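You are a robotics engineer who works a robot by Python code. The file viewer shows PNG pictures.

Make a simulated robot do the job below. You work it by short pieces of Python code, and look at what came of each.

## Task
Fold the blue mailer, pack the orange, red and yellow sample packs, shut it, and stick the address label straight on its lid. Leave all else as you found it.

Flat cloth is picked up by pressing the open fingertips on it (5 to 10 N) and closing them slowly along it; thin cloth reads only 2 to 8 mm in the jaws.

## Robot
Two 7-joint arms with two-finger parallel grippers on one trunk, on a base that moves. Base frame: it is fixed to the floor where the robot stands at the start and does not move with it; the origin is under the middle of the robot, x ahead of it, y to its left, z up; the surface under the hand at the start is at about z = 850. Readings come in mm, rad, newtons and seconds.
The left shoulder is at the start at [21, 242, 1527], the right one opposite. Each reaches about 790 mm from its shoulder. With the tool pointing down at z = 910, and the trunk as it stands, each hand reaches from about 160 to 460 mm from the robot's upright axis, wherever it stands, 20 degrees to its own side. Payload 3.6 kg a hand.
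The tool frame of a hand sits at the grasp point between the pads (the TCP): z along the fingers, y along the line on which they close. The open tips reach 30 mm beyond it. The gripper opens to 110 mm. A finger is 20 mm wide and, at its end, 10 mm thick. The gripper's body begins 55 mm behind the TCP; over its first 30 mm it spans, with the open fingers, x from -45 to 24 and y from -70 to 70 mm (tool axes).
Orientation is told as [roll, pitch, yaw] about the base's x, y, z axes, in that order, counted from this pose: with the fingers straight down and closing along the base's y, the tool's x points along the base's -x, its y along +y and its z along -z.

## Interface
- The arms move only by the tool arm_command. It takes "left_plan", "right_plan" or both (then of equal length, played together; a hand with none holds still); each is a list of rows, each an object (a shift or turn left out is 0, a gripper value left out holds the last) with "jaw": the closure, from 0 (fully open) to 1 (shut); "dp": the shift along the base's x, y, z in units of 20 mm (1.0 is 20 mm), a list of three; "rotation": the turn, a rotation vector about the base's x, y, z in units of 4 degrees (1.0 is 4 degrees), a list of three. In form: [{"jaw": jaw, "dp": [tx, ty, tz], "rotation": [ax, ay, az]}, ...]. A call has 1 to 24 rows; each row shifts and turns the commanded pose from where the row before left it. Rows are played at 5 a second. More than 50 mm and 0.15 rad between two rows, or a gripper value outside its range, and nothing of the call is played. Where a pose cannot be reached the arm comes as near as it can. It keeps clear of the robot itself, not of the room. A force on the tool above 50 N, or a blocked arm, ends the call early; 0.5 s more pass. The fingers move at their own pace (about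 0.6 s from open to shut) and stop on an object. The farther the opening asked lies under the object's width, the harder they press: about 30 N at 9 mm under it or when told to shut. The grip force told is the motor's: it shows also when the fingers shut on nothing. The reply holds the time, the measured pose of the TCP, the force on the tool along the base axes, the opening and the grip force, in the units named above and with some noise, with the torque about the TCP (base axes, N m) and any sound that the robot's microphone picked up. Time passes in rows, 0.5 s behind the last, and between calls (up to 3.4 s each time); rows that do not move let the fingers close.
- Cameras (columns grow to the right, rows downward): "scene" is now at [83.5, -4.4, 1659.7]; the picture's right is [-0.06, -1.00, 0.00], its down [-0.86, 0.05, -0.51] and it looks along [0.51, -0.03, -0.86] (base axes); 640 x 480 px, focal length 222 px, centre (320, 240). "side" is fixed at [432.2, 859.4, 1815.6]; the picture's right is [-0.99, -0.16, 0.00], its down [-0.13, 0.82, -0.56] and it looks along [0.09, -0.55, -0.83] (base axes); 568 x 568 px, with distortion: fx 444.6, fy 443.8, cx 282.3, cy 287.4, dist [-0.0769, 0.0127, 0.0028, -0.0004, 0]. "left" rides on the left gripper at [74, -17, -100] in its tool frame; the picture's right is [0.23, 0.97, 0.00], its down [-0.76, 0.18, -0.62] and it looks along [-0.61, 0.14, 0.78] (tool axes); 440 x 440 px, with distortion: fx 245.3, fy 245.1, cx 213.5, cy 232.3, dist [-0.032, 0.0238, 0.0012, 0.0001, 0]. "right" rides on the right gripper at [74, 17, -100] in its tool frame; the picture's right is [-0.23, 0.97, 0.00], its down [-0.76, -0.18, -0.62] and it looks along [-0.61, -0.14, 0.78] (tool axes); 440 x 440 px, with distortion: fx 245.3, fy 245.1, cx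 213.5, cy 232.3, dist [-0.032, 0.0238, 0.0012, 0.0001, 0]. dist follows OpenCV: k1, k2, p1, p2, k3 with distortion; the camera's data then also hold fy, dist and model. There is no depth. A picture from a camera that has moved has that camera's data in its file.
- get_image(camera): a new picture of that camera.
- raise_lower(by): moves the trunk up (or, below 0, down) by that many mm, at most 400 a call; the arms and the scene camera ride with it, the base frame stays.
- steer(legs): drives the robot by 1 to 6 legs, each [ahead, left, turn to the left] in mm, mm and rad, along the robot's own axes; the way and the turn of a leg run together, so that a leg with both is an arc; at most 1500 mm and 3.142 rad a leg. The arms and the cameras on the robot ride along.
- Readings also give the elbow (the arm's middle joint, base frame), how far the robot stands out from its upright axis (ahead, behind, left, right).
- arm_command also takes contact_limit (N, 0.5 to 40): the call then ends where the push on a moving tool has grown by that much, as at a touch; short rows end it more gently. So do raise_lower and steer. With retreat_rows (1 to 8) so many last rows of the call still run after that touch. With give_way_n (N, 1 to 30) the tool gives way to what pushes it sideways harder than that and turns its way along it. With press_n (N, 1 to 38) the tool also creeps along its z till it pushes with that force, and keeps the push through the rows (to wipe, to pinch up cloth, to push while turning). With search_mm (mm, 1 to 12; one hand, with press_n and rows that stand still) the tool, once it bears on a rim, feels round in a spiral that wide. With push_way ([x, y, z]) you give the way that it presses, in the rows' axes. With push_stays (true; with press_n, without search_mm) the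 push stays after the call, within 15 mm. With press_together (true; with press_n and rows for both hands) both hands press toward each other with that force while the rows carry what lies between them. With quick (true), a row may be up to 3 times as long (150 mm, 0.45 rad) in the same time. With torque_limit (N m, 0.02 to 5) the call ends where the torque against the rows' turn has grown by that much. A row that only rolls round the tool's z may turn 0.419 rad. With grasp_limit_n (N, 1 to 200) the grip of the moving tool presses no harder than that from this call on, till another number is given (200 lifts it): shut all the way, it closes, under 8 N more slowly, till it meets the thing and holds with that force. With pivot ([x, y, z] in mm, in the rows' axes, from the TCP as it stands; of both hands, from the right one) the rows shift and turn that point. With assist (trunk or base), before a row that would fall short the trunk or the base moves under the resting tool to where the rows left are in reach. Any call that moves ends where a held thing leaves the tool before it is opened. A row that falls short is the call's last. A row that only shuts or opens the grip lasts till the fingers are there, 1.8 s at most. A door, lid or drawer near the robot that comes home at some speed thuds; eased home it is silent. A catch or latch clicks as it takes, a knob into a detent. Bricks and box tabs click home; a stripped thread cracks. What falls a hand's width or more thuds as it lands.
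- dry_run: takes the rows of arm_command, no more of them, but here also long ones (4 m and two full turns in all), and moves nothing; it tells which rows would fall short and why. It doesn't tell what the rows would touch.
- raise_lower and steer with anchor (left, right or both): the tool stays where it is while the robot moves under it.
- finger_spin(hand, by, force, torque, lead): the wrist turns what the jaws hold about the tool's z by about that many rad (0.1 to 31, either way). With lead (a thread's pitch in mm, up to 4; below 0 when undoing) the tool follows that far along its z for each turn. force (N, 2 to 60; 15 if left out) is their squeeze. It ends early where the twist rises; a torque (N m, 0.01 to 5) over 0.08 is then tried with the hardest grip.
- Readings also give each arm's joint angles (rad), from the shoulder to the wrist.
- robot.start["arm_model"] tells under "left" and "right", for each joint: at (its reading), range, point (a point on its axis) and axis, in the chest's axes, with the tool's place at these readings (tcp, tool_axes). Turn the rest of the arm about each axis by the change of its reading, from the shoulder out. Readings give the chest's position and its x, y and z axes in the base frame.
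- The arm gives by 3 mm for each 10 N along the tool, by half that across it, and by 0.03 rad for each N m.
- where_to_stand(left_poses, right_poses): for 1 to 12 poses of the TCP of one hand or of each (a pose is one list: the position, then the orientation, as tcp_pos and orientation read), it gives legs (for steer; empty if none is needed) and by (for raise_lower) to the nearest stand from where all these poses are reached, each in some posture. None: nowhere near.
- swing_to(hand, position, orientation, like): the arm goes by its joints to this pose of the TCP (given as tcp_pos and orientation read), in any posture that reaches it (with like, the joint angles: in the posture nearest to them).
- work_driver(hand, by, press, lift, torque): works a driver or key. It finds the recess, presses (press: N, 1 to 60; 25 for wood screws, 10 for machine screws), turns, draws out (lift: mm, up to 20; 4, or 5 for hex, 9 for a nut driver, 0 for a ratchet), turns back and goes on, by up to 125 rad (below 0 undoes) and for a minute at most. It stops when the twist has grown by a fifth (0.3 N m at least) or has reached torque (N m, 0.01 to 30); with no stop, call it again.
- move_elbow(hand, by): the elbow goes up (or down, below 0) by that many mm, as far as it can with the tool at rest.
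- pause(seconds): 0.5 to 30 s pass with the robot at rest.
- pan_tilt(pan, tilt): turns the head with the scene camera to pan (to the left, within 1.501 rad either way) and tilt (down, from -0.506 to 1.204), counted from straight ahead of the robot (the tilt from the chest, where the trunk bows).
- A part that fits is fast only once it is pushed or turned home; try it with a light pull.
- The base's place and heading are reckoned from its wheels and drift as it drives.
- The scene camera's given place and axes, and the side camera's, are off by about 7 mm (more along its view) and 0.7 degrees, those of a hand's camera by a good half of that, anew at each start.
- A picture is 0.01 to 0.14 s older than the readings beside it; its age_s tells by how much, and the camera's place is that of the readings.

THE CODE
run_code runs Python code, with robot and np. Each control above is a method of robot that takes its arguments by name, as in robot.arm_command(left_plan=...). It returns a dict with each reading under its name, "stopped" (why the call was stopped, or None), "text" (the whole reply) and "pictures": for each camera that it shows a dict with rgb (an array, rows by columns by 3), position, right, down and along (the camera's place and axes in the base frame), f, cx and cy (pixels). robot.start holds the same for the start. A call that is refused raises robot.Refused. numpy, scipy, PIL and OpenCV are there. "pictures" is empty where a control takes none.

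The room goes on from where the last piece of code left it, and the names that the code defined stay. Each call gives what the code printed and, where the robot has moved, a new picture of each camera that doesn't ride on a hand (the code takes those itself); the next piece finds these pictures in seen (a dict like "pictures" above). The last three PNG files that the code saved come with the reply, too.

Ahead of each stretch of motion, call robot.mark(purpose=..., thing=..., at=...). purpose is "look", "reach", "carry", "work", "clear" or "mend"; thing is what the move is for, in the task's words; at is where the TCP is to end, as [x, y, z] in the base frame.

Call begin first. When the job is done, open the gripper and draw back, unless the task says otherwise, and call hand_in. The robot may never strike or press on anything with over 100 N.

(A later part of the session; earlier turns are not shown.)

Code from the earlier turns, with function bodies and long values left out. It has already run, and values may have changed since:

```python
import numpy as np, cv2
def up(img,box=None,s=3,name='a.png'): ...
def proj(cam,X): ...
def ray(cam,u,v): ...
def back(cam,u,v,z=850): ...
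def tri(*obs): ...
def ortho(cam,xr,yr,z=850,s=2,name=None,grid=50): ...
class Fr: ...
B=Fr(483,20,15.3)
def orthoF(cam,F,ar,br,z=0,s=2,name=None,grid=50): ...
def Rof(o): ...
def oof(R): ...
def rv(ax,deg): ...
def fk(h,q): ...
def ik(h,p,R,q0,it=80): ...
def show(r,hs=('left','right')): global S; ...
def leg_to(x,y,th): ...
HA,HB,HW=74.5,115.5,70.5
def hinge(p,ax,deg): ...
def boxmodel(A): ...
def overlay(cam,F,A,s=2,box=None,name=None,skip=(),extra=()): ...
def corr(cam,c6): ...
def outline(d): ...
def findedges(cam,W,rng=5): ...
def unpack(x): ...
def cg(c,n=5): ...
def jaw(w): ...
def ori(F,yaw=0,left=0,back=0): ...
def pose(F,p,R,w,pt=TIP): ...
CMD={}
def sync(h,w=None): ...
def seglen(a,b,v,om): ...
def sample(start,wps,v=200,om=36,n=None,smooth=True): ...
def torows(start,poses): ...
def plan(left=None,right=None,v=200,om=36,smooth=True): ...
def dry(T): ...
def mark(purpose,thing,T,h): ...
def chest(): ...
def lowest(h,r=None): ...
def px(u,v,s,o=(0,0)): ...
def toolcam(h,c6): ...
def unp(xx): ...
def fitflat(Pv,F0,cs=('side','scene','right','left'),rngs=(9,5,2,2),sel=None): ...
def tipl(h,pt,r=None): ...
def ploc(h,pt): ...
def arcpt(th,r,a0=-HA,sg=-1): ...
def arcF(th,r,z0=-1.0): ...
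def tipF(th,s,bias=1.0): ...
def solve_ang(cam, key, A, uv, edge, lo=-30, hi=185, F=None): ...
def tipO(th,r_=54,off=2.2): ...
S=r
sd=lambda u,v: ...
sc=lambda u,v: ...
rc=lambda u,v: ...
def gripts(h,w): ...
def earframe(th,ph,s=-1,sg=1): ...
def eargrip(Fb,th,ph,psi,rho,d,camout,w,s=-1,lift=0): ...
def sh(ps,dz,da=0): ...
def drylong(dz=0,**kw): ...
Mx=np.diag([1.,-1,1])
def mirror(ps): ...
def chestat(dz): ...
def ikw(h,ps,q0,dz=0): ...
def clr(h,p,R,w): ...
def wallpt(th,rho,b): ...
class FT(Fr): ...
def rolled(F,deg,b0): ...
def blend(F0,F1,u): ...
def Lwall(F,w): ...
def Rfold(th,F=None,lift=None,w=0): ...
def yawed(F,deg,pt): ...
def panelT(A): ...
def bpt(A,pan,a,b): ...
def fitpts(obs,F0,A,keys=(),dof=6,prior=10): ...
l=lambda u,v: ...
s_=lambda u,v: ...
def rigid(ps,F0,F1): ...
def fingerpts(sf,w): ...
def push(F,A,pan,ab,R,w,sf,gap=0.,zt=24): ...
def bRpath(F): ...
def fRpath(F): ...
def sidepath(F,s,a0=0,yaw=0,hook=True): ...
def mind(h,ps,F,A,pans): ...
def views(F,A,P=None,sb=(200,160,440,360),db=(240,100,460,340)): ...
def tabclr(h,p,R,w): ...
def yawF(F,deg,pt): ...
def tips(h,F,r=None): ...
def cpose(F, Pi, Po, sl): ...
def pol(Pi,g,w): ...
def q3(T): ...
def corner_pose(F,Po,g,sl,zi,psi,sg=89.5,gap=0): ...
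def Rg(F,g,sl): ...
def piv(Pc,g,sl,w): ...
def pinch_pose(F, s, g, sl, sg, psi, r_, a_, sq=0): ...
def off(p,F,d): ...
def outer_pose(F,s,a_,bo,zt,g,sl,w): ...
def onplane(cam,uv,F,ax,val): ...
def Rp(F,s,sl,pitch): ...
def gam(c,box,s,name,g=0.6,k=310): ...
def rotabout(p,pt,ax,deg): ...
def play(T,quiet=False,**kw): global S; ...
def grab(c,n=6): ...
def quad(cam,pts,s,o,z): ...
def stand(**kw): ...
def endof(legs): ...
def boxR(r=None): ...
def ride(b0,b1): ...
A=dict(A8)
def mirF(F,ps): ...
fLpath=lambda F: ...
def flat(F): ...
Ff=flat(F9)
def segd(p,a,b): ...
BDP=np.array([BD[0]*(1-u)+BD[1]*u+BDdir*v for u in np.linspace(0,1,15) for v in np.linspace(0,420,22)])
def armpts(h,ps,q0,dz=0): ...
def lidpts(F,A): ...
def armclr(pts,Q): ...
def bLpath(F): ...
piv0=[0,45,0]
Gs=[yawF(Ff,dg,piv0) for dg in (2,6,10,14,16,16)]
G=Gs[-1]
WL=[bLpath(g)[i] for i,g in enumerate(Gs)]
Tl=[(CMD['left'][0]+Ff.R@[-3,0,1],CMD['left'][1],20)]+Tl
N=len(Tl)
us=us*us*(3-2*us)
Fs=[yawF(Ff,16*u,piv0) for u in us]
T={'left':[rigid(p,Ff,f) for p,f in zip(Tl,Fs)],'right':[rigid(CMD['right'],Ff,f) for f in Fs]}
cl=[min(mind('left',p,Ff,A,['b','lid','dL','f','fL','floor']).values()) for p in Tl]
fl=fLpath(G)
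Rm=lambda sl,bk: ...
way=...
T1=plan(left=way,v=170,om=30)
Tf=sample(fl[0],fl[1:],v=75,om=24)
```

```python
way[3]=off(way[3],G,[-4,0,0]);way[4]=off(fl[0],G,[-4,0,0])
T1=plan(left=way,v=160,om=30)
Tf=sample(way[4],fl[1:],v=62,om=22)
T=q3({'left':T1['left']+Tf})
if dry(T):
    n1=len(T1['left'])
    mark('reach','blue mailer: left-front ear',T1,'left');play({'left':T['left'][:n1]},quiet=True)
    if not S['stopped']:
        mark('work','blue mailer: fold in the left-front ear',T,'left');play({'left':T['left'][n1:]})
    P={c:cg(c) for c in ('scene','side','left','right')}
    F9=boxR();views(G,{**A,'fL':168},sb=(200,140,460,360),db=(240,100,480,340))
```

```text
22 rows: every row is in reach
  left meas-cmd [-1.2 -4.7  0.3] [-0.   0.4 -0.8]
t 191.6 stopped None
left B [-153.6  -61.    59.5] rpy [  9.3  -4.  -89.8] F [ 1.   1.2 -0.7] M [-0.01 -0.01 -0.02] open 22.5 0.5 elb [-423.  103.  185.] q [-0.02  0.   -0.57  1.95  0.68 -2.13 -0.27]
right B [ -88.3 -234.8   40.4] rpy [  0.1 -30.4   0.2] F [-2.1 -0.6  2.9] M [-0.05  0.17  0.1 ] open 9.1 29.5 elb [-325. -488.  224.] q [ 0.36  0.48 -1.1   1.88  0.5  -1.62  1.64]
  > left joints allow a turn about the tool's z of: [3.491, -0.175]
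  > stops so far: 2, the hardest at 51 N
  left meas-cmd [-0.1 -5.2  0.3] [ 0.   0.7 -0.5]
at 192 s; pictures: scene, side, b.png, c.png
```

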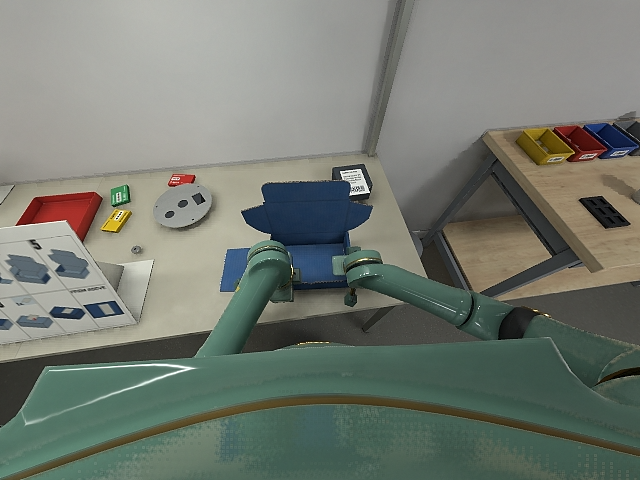

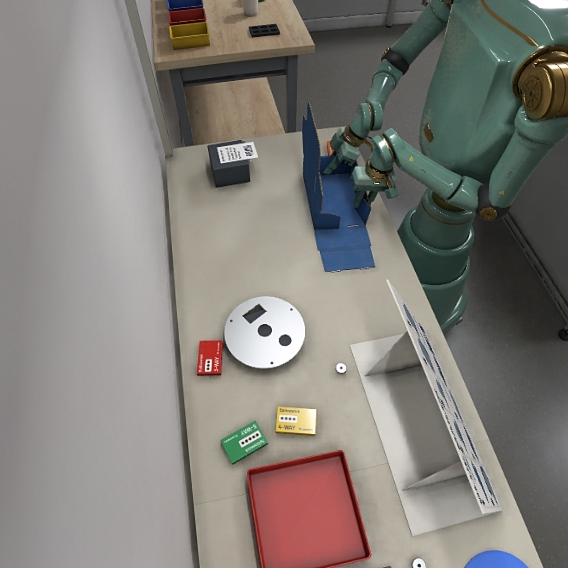

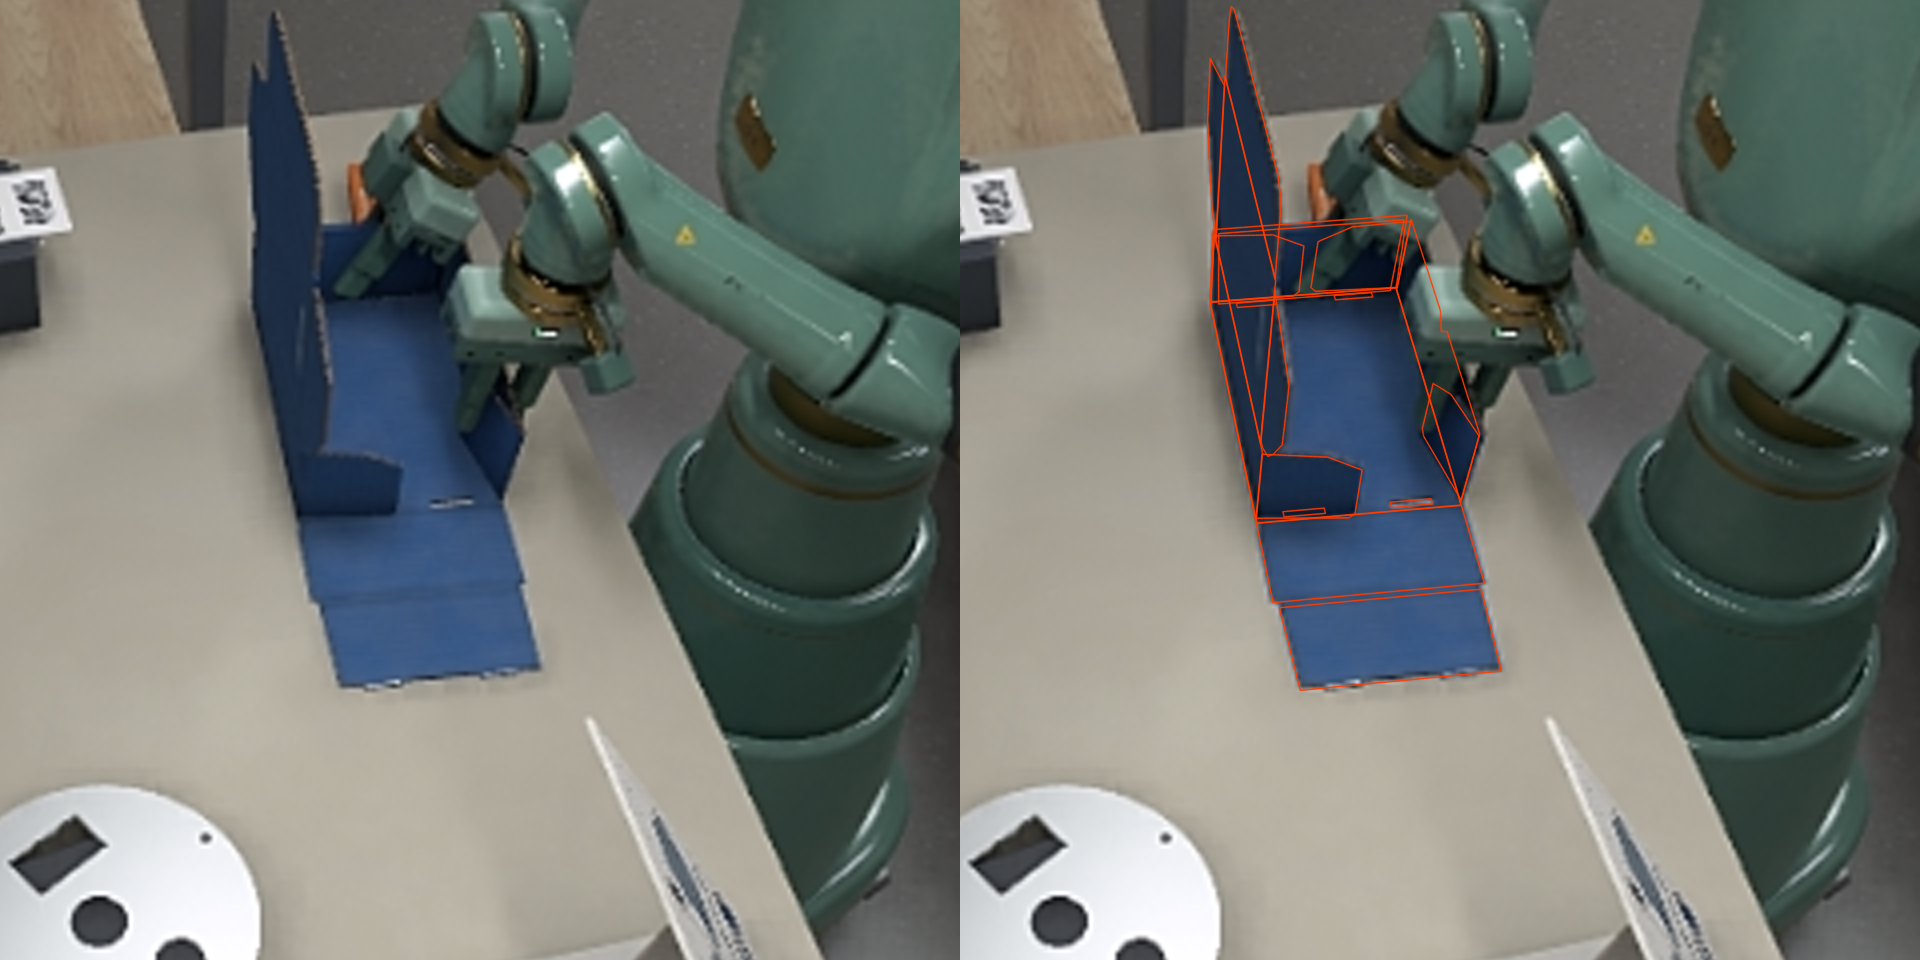

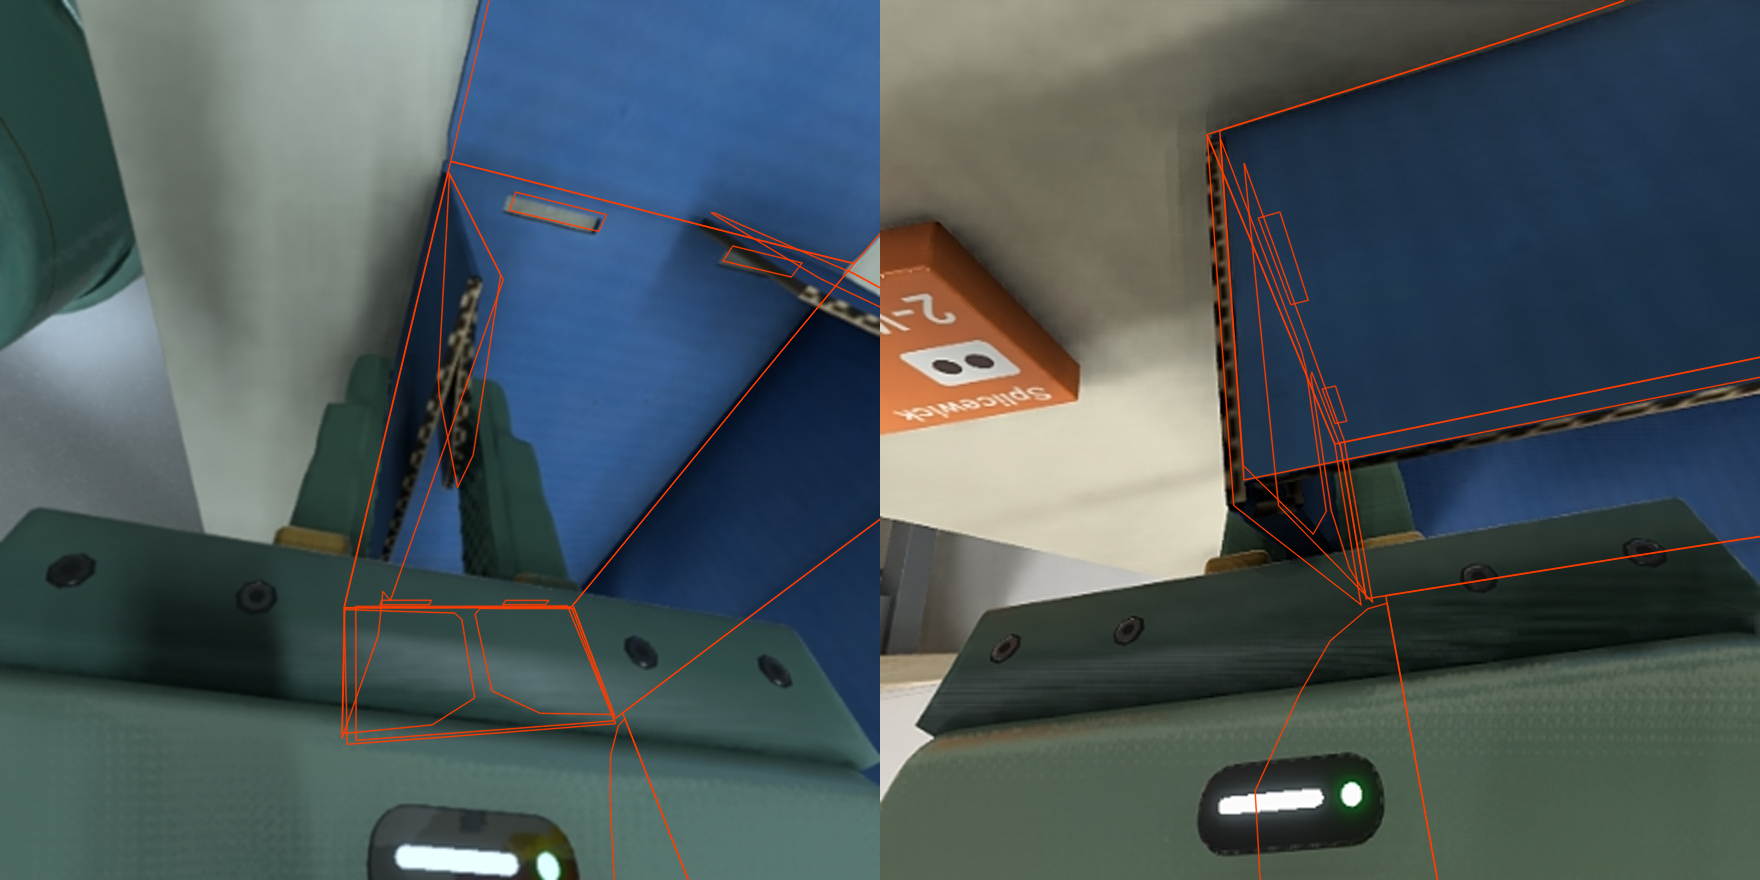

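```python
# remove the steady offset between my record of the left command and the measured pose
c=CMD['left'];CMD['left']=(c[0]+B.R@[-0.3,-4.6,0.2],rv(B.R@[0,0.6,-0.6],0.85)@c[1],c[2])
A['fL']=88;A['bL']=86
Gr=rolled(G,-5,-118);R_flat=CMD['right'];R_roll=rigid(R_flat,G,Gr)
sp=sidepath(Gr,1,0);hook=sp[0];pre=off(hook,Gr,[0,13,3])
way=[(G.w([-70,68,84]),ori(G,-86,left=5,back=10),34),(G.w([-64,84,118]),ori(G,-72,left=8,back=8),34),(G.w([-45,150,128]),ori(G,-48,left=16,back=5),8),
     (G.w([-18,245,105]),ori(G,-18,left=25,back=2),2),(off(pre,Gr,[0,6,30])[0],pre[1],2),pre]
Tl=sample(CMD['left'],way,v=170,om=36);N=len(Tl)
us=np.clip(((np.arange(N)+1)/N-0.45)/0.45,0,1);us=us*us*(3-2*us)
Fs=[rolled(G,-5*u,-118) for u in us]
T=q3({'left':Tl,'right':[rigid(R_flat,G,f) for f in Fs]})
for p,f in zip(T['left'],Fs): print(np.round(G.l(p[0])),round(p[2]),min(mind('left',p,f,A,['b','lid','dL','f','bL']).values()),mind('left',p,f,A,['fL','iL']),tabclr('left',*p))
print([armclr(pts,BDP) for q,e,pts in armpts('left',Tl,S['left_joint angles'])])
dry(T)
sp2=[sidepath(rolled(G,-dg,-118),1,0)[i] for i,dg in enumerate((5,3,0,0,0,0,0,0,0,0,0,0,0))]
print(drylong(left=way+sp2))
```

```text
[-72.  66.  76.] 30 3.2 {'fL': 36.3, 'iL': 127.2} 41.1
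[-68.  73.  99.] 34 0.0 {'fL': 29.7, 'iL': 129.8} 63.7
[-65.  80. 114.] 34 10.2 {'fL': 27.4, 'iL': 131.3} 80.1
[-62.  91. 121.] 30 16.6 {'fL': 24.1, 'iL': 126.1} 87.2
[-57. 107. 124.] 23 21.3 {'fL': 24.1, 'iL': 117.8} 92.2
[-52. 126. 127.] 16 27.2 {'fL': 27.2, 'iL': 109.2} 93.9
[-46. 145. 128.] 10 39.6 {'fL': 35.2, 'iL': 102.0} 94.5
[-41. 165. 127.] 10 53.3 {'fL': 43.3, 'iL': 94.0} 92.9
[-35. 186. 123.] 6 70.9 {'fL': 56.0, 'iL': 84.7} 89.3
[-29. 207. 118.] 2 81.1 {'fL': 74.5, 'iL': 74.2} 84.0
[-23. 228. 111.] 2 90.6 {'fL': 94.0, 'iL': 60.7} 77.3
[-17. 248. 104.] 2 104.6 {'fL': 113.5, 'iL': 46.6} 70.3
[ -9. 271.  95.] 2 113.6 {'fL': 136.9, 'iL': 32.9} 62.4
[ -2. 290.  84.] 2 126.1 {'fL': 155.4, 'iL': 25.8} 51.1
[  0. 293.  63.] 2 130.6 {'fL': 156.2, 'iL': 10.8} 30.6
[  0. 290.  44.] 2 132.5 {'fL': 152.8, 'iL': 8.0} 11.9
[320, 339, 342, 329, 306, 279, 252, 225, 197, 170, 142, 115, 83, 54, 48, 52]
16 rows: every row is in reach
every row is in reach
at 192 s; pictures: scene, side
```

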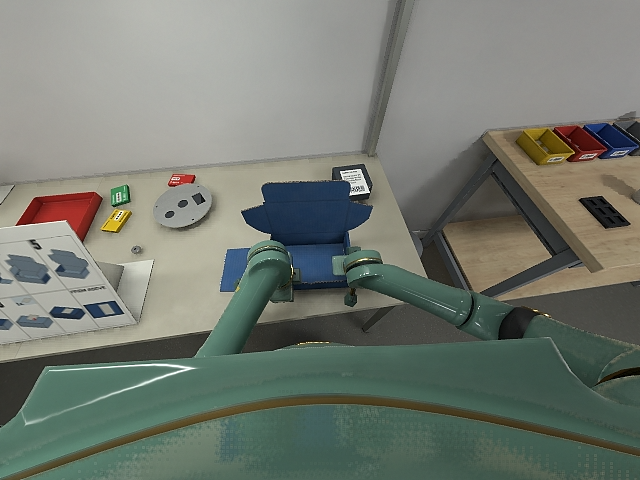

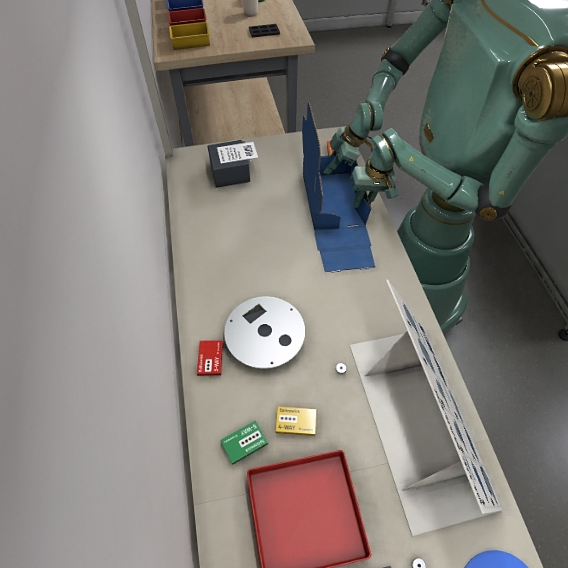

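```python
way[0]=(G.w([-75,65,86]),ori(G,-89,left=5,back=10),34);way[1]=(G.w([-73,82,119]),ori(G,-78,left=8,back=9),34)
way[4]=(off(pre,Gr,[0,6,30])[0],pre[1],2)
Tl=sample(CMD['left'],way,v=160,om=36);N=len(Tl)
us=np.clip(((np.arange(N)+1)/N-0.45)/0.45,0,1);us=us*us*(3-2*us)
Fs=[rolled(G,-5*u,-118) for u in us]
T=q3({'left':Tl,'right':[rigid(R_flat,G,f) for f in Fs]})
cl=[min(mind('left',p,f,A,['b','lid','dL','f','bL','iL']).values()) for p,f in zip(T['left'],Fs)];print(cl)
if min(cl)>3 and dry(T):
    mark('reach','blue mailer: edge of the left wall',T,'left');play(T)
    P={c:cg(c) for c in ('scene','side','left','right')}
    views(Gr,A,sb=(200,140,460,360),db=(240,100,480,340))
```

```text
[7.1, 7.1, 16.6, 18.9, 22.0, 26.4, 36.6, 50.3, 66.1, 75.2, 61.6, 47.2, 33.0, 25.7, 10.6, 8.0]
16 rows: every row is in reach
t 195.9 stopped None
left B [-80.  165.6  46. ] rpy [-29.9  -0.3   0.5] F [-0.3 -0.6  0.1] M [ 0.02 -0.01  0.  ] open 0.0 23.0 elb [-362.  194.  202.] q [ 0.16  0.23  0.21  1.53  1.52 -2.23  0.68]
right B [ -88.8 -238.    42. ] rpy [  5.9 -30.2  -2.9] F [ 0.7  0.2 -0.9] M [-0.12  0.02  0.  ] open 9.1 30.0 elb [-327. -502.  232.] q [ 0.35  0.53 -1.1   1.9   0.5  -1.5   1.63]
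  > left joints allow a turn about the tool's z of: [3.665, -2.269]
  > right joints allow a turn about the tool's z of: [2.094, -5.76]
  > stops so far: 2, the hardest at 51 N
  left meas-cmd [ 0.8 -1.7  1.6] [ 0.1 -0.3 -0.1]
  right meas-cmd [-1.3  0.7  0.8] [-0.  -0.2 -0. ]
at 196 s; pictures: scene, side, b.png, c.png
```

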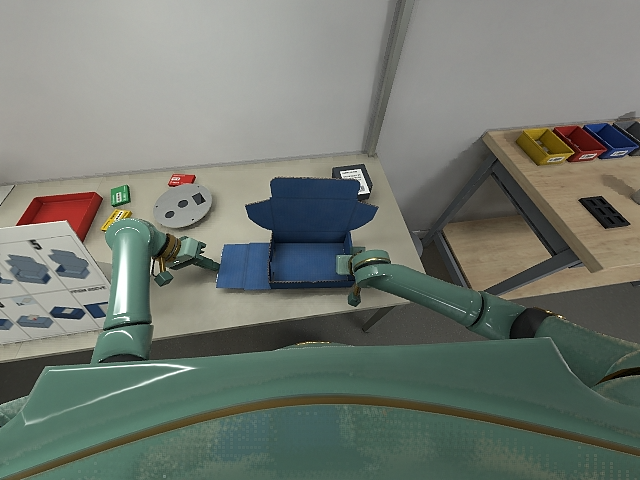

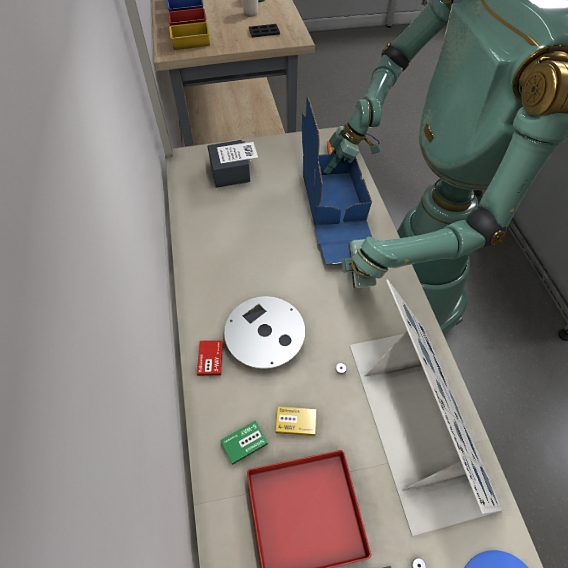

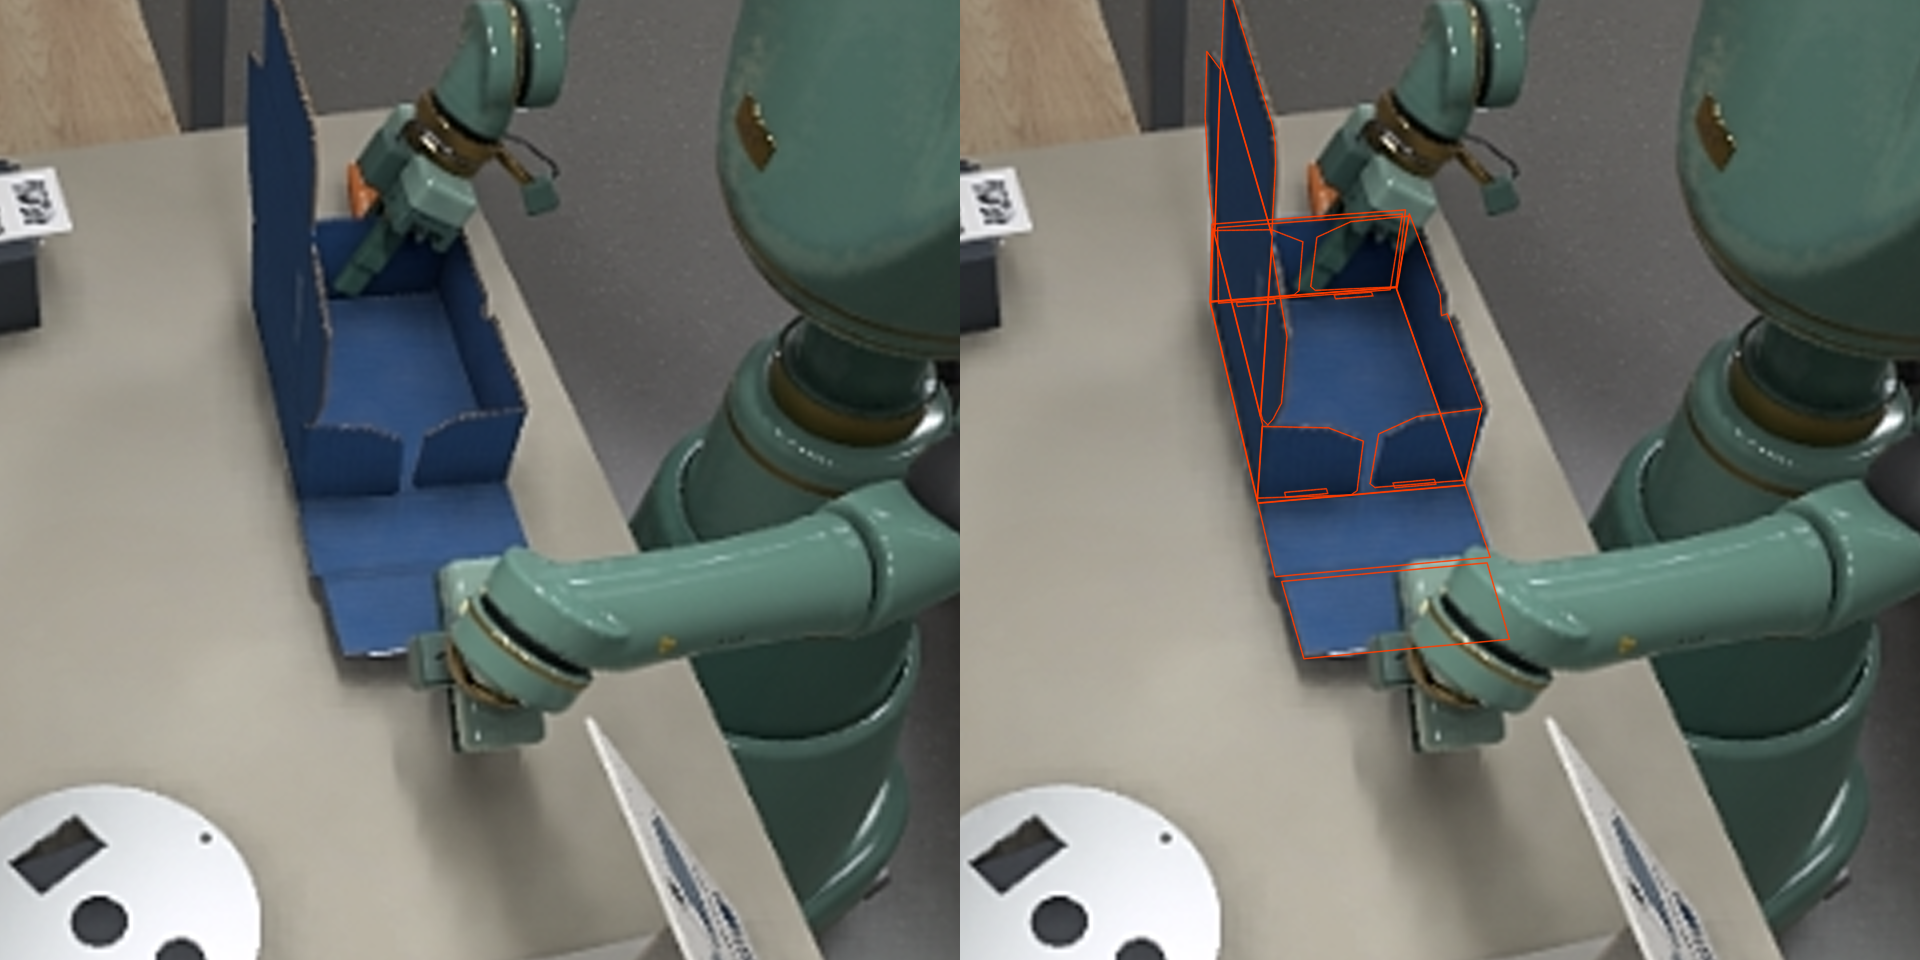

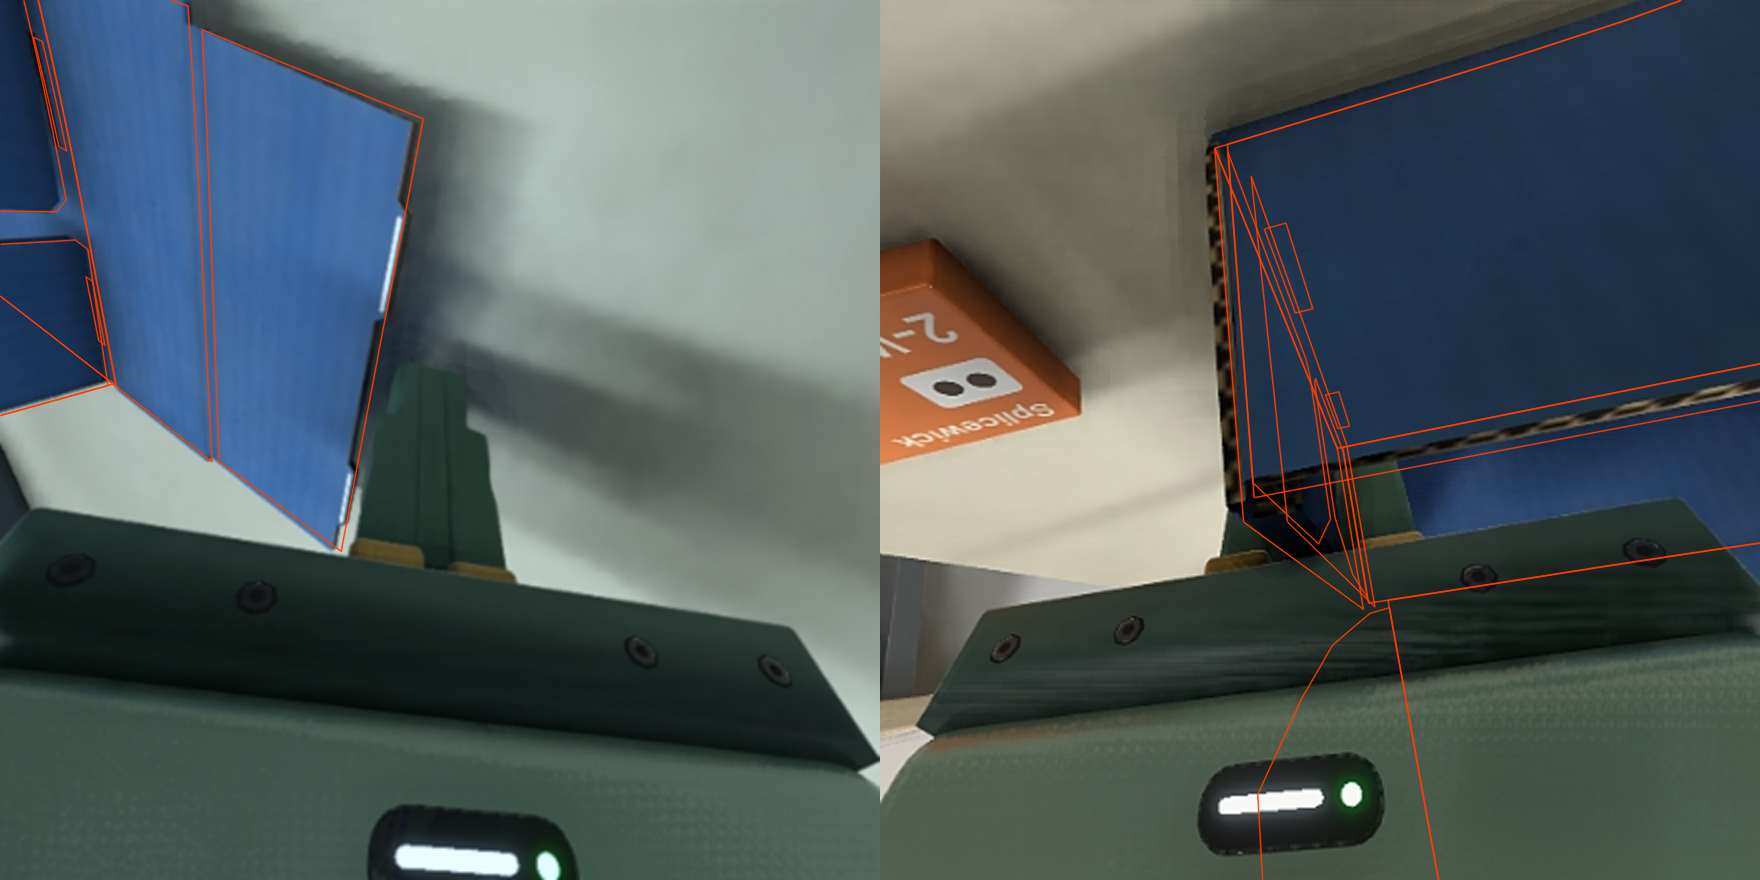

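```python
degs=(5,3.2,0.8,0,0,0,0,0)
Fw=[rolled(G,-dg,-118) for dg in degs]
WL=[sidepath(f,1,0)[i] for i,f in enumerate(Fw)];WR=[rigid(R_flat,G,f) for f in Fw]
# time both hands by the left hand's way
W=[CMD['left']]+WL;tt=np.r_[0,np.cumsum([seglen(W[i],W[i+1],85,24) for i in range(len(W)-1)])]
Tl=sample(CMD['left'],WL,v=85,om=24);N=len(Tl);wt=np.ones(N);wt[0]=wt[-1]=0.5;u=np.cumsum(wt)/wt.sum()*tt[-1]
dg=np.interp(u,tt,(5,)+degs)
T=q3({'left':Tl,'right':[rigid(R_flat,G,rolled(G,-d,-118)) for d in dg]})
print([(np.round(G.l(p[0])).tolist(),round(p[2])) for p in T['left']])
print([min(mind('left',p,G,A,['b','lid','dL','f']).values()) for p in T['left']])
if dry(T):
    mark('work','blue mailer: raise the left wall',T,'left');play(T)
    P={c:cg(c) for c in ('scene','side','left','right')}
    A.update(oL=90,iL=90,fL=90,bL=90)
    views(G,A,sb=(200,140,460,360),db=(240,100,480,340));print(tips('left',G))
```

```text
[([0.0, 281.0, 40.0], 2), ([0.0, 274.0, 47.0], 2), ([0.0, 270.0, 67.0], 2), ([-0.0, 263.0, 82.0], 2), ([-0.0, 252.0, 95.0], 2), ([-0.0, 239.0, 106.0], 2), ([-0.0, 226.0, 117.0], 2), ([0.0, 212.0, 126.0], 2), ([0.0, 197.0, 133.0], 2), ([0.0, 181.0, 139.0], 9), ([-0.0, 165.0, 144.0], 13), ([0.0, 148.0, 145.0], 20), ([-0.0, 131.0, 142.0], 31), ([0.0, 119.0, 135.0], 43), ([0.0, 110.0, 119.0], 54), ([-0.0, 103.0, 104.0], 62), ([-0.0, 100.0, 96.0], 62)]
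[108.1, 101.5, 98.5, 92.9, 84.3, 75.1, 65.3, 58.0, 54.3, 47.8, 41.4, 36.0, 30.7, 27.0, 26.9, 26.9, 26.9]
17 rows: every row is in reach
t 199.7 stopped None
left B [-76.9 -22.9  97.7] rpy [-20.3   0.    0.6] F [0.8 0.8 2.1] M [-0.05 -0.04  0.  ] open 61.6 0.1 elb [-342.  134.  194.] q [ 0.23  0.08 -0.31  1.79  1.31 -2.27  1.28]
right B [ -89.8 -234.3   41.1] rpy [ -0.1 -30.3   0.2] F [-0.6 -1.  -0.6] M [-0.09 -0.05  0.05] open 9.1 29.7 elb [-325. -488.  229.] q [ 0.37  0.48 -1.12  1.88  0.5  -1.62  1.65]
  > left joints allow a turn about the tool's z of: [4.363, -0.873]
  > right joints allow a turn about the tool's z of: [2.094, -5.76]
  > stops so far: 2, the hardest at 51 N
  left meas-cmd [ 1.8 -0.3  1.3] [-0.3 -0.  -0. ]
  right meas-cmd [-2.2  0.9  0.2] [-0.2 -0.   0.1]
{'+tip': [1.8, 118.3, 58.4], '-tip': [1.8, 60.5, 79.7], '+mid': [1.8, 128.7, 86.5], '-mid': [1.8, 70.9, 107.9]}
at 200 s; pictures: scene, side, b.png, c.png
```

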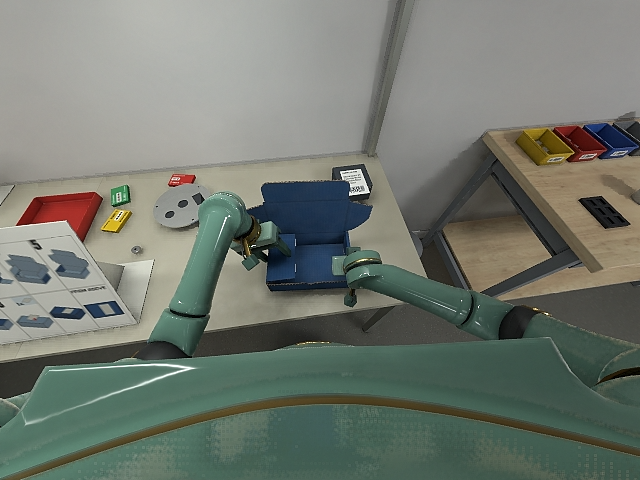

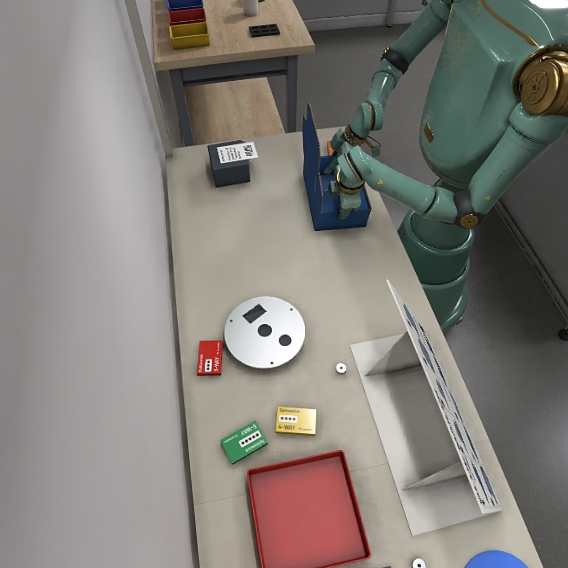

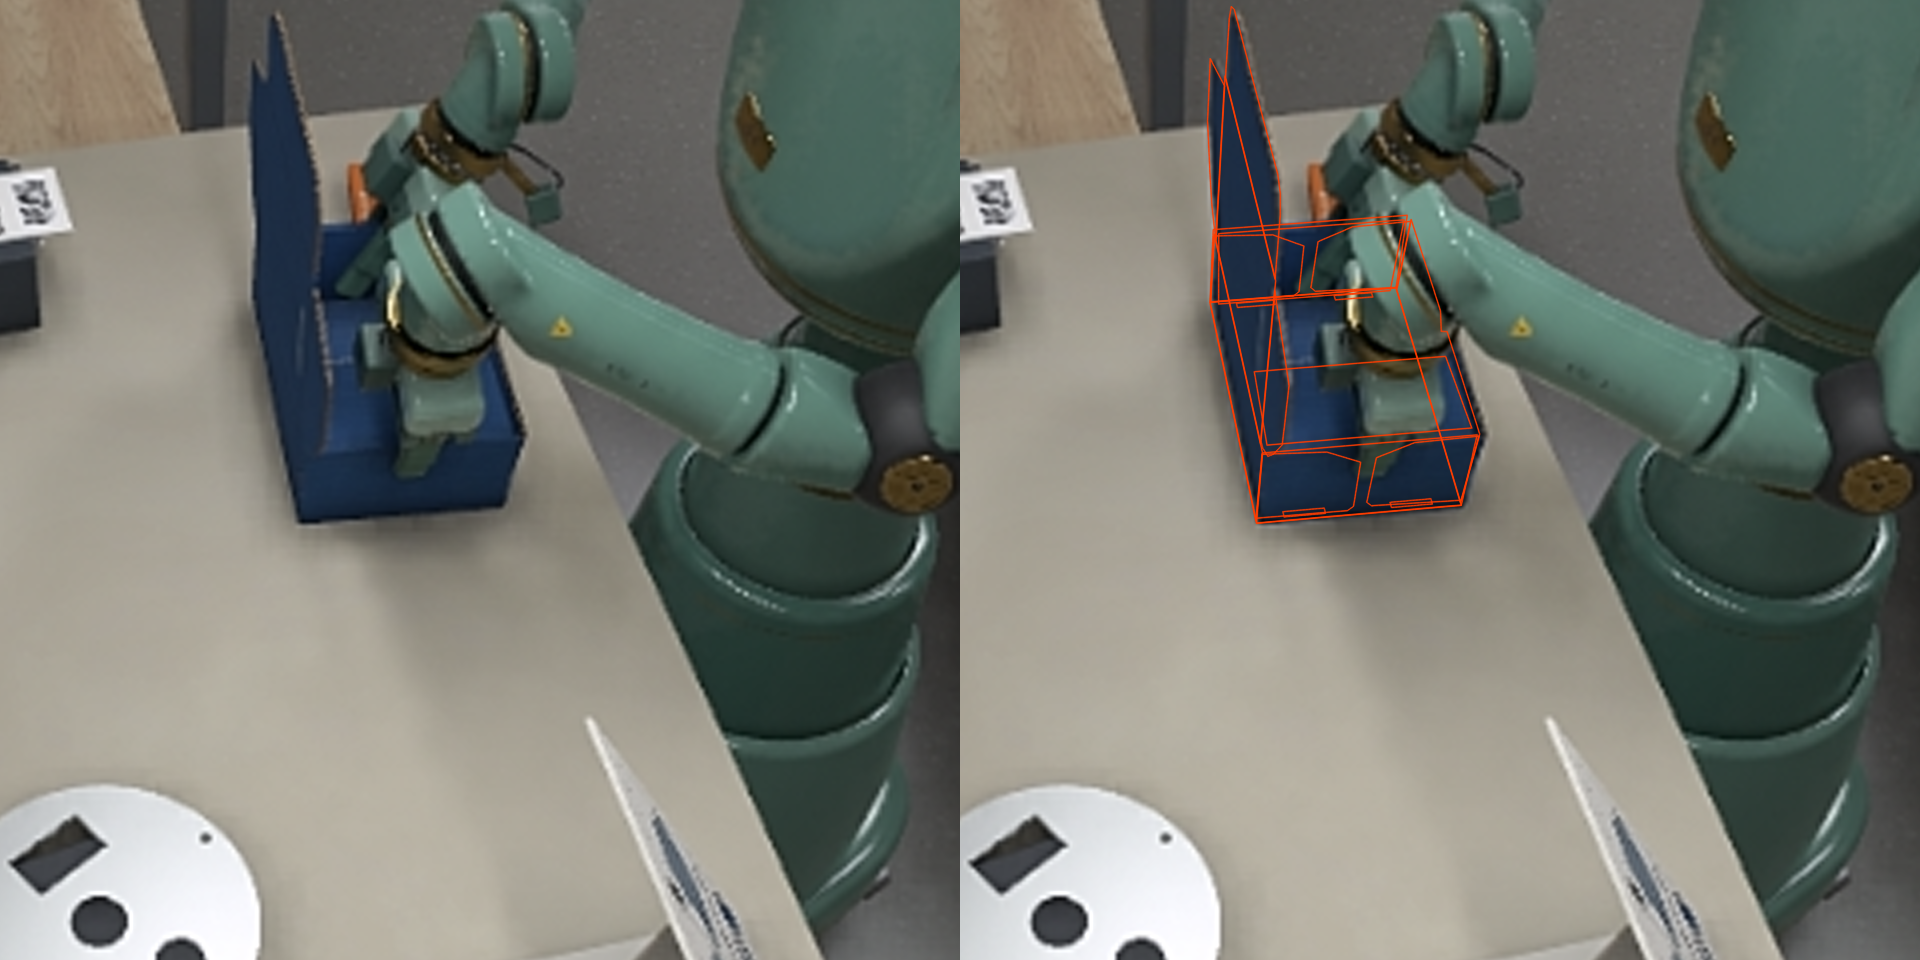

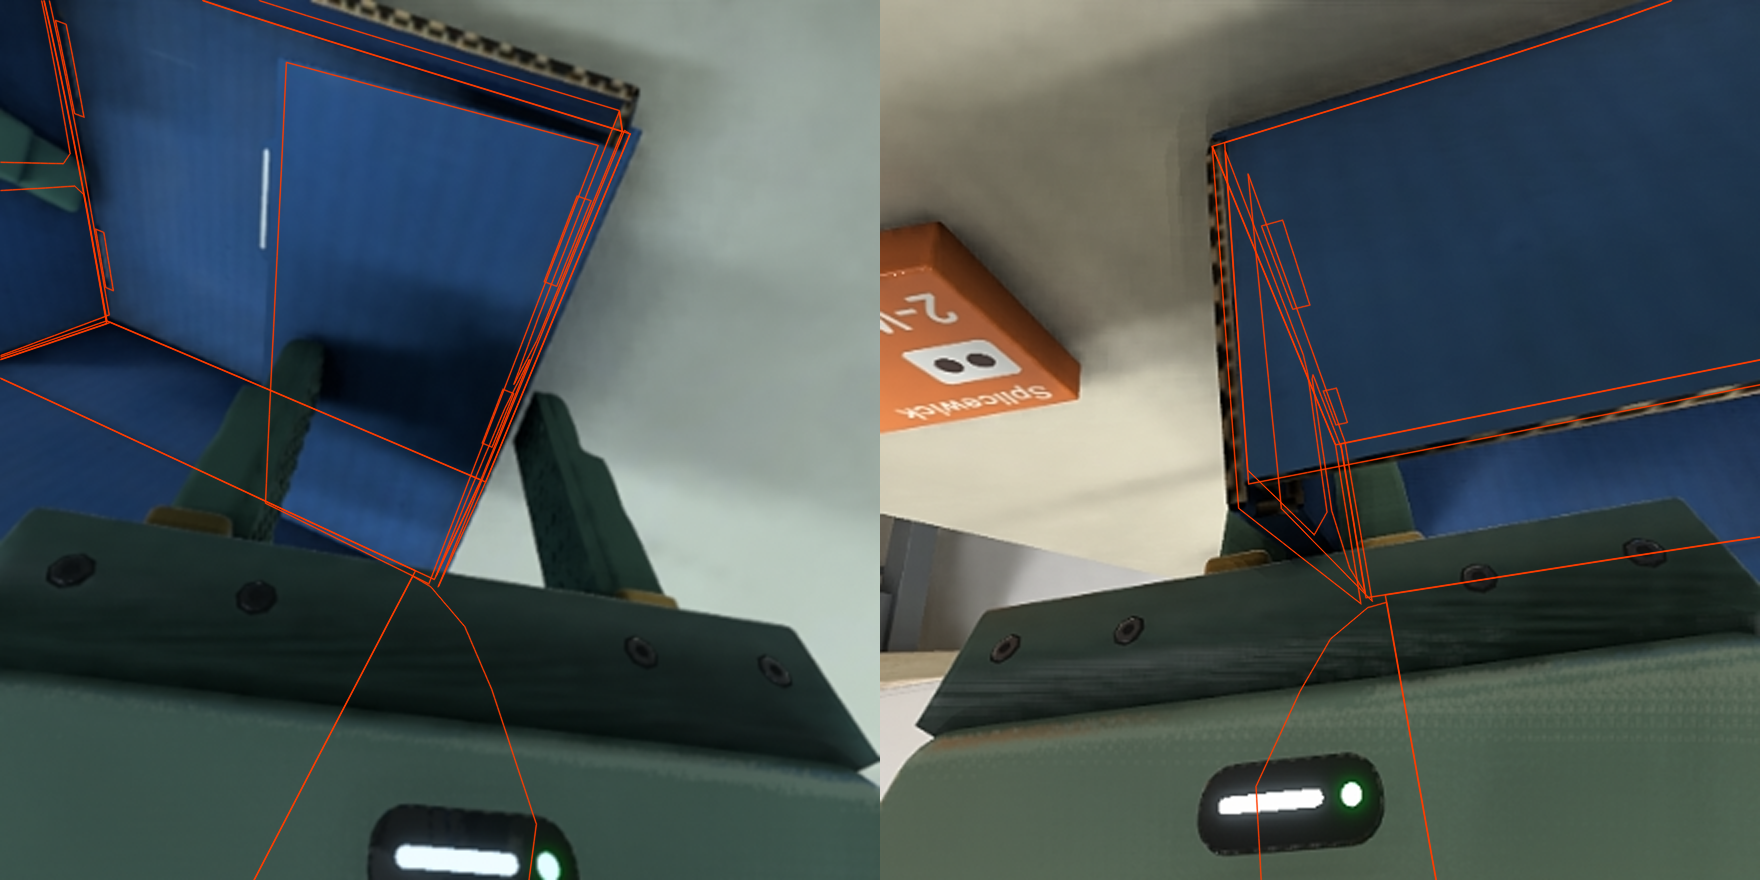

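```python
gam('left',(110,0,350,300),4,'a.png')
gam('side',(295,185,385,245),10,'b.png')
gam('scene',(250,225,370,305),8,'c.png')
```

```text
at 200 s; pictures: a.png, b.png, c.png
```

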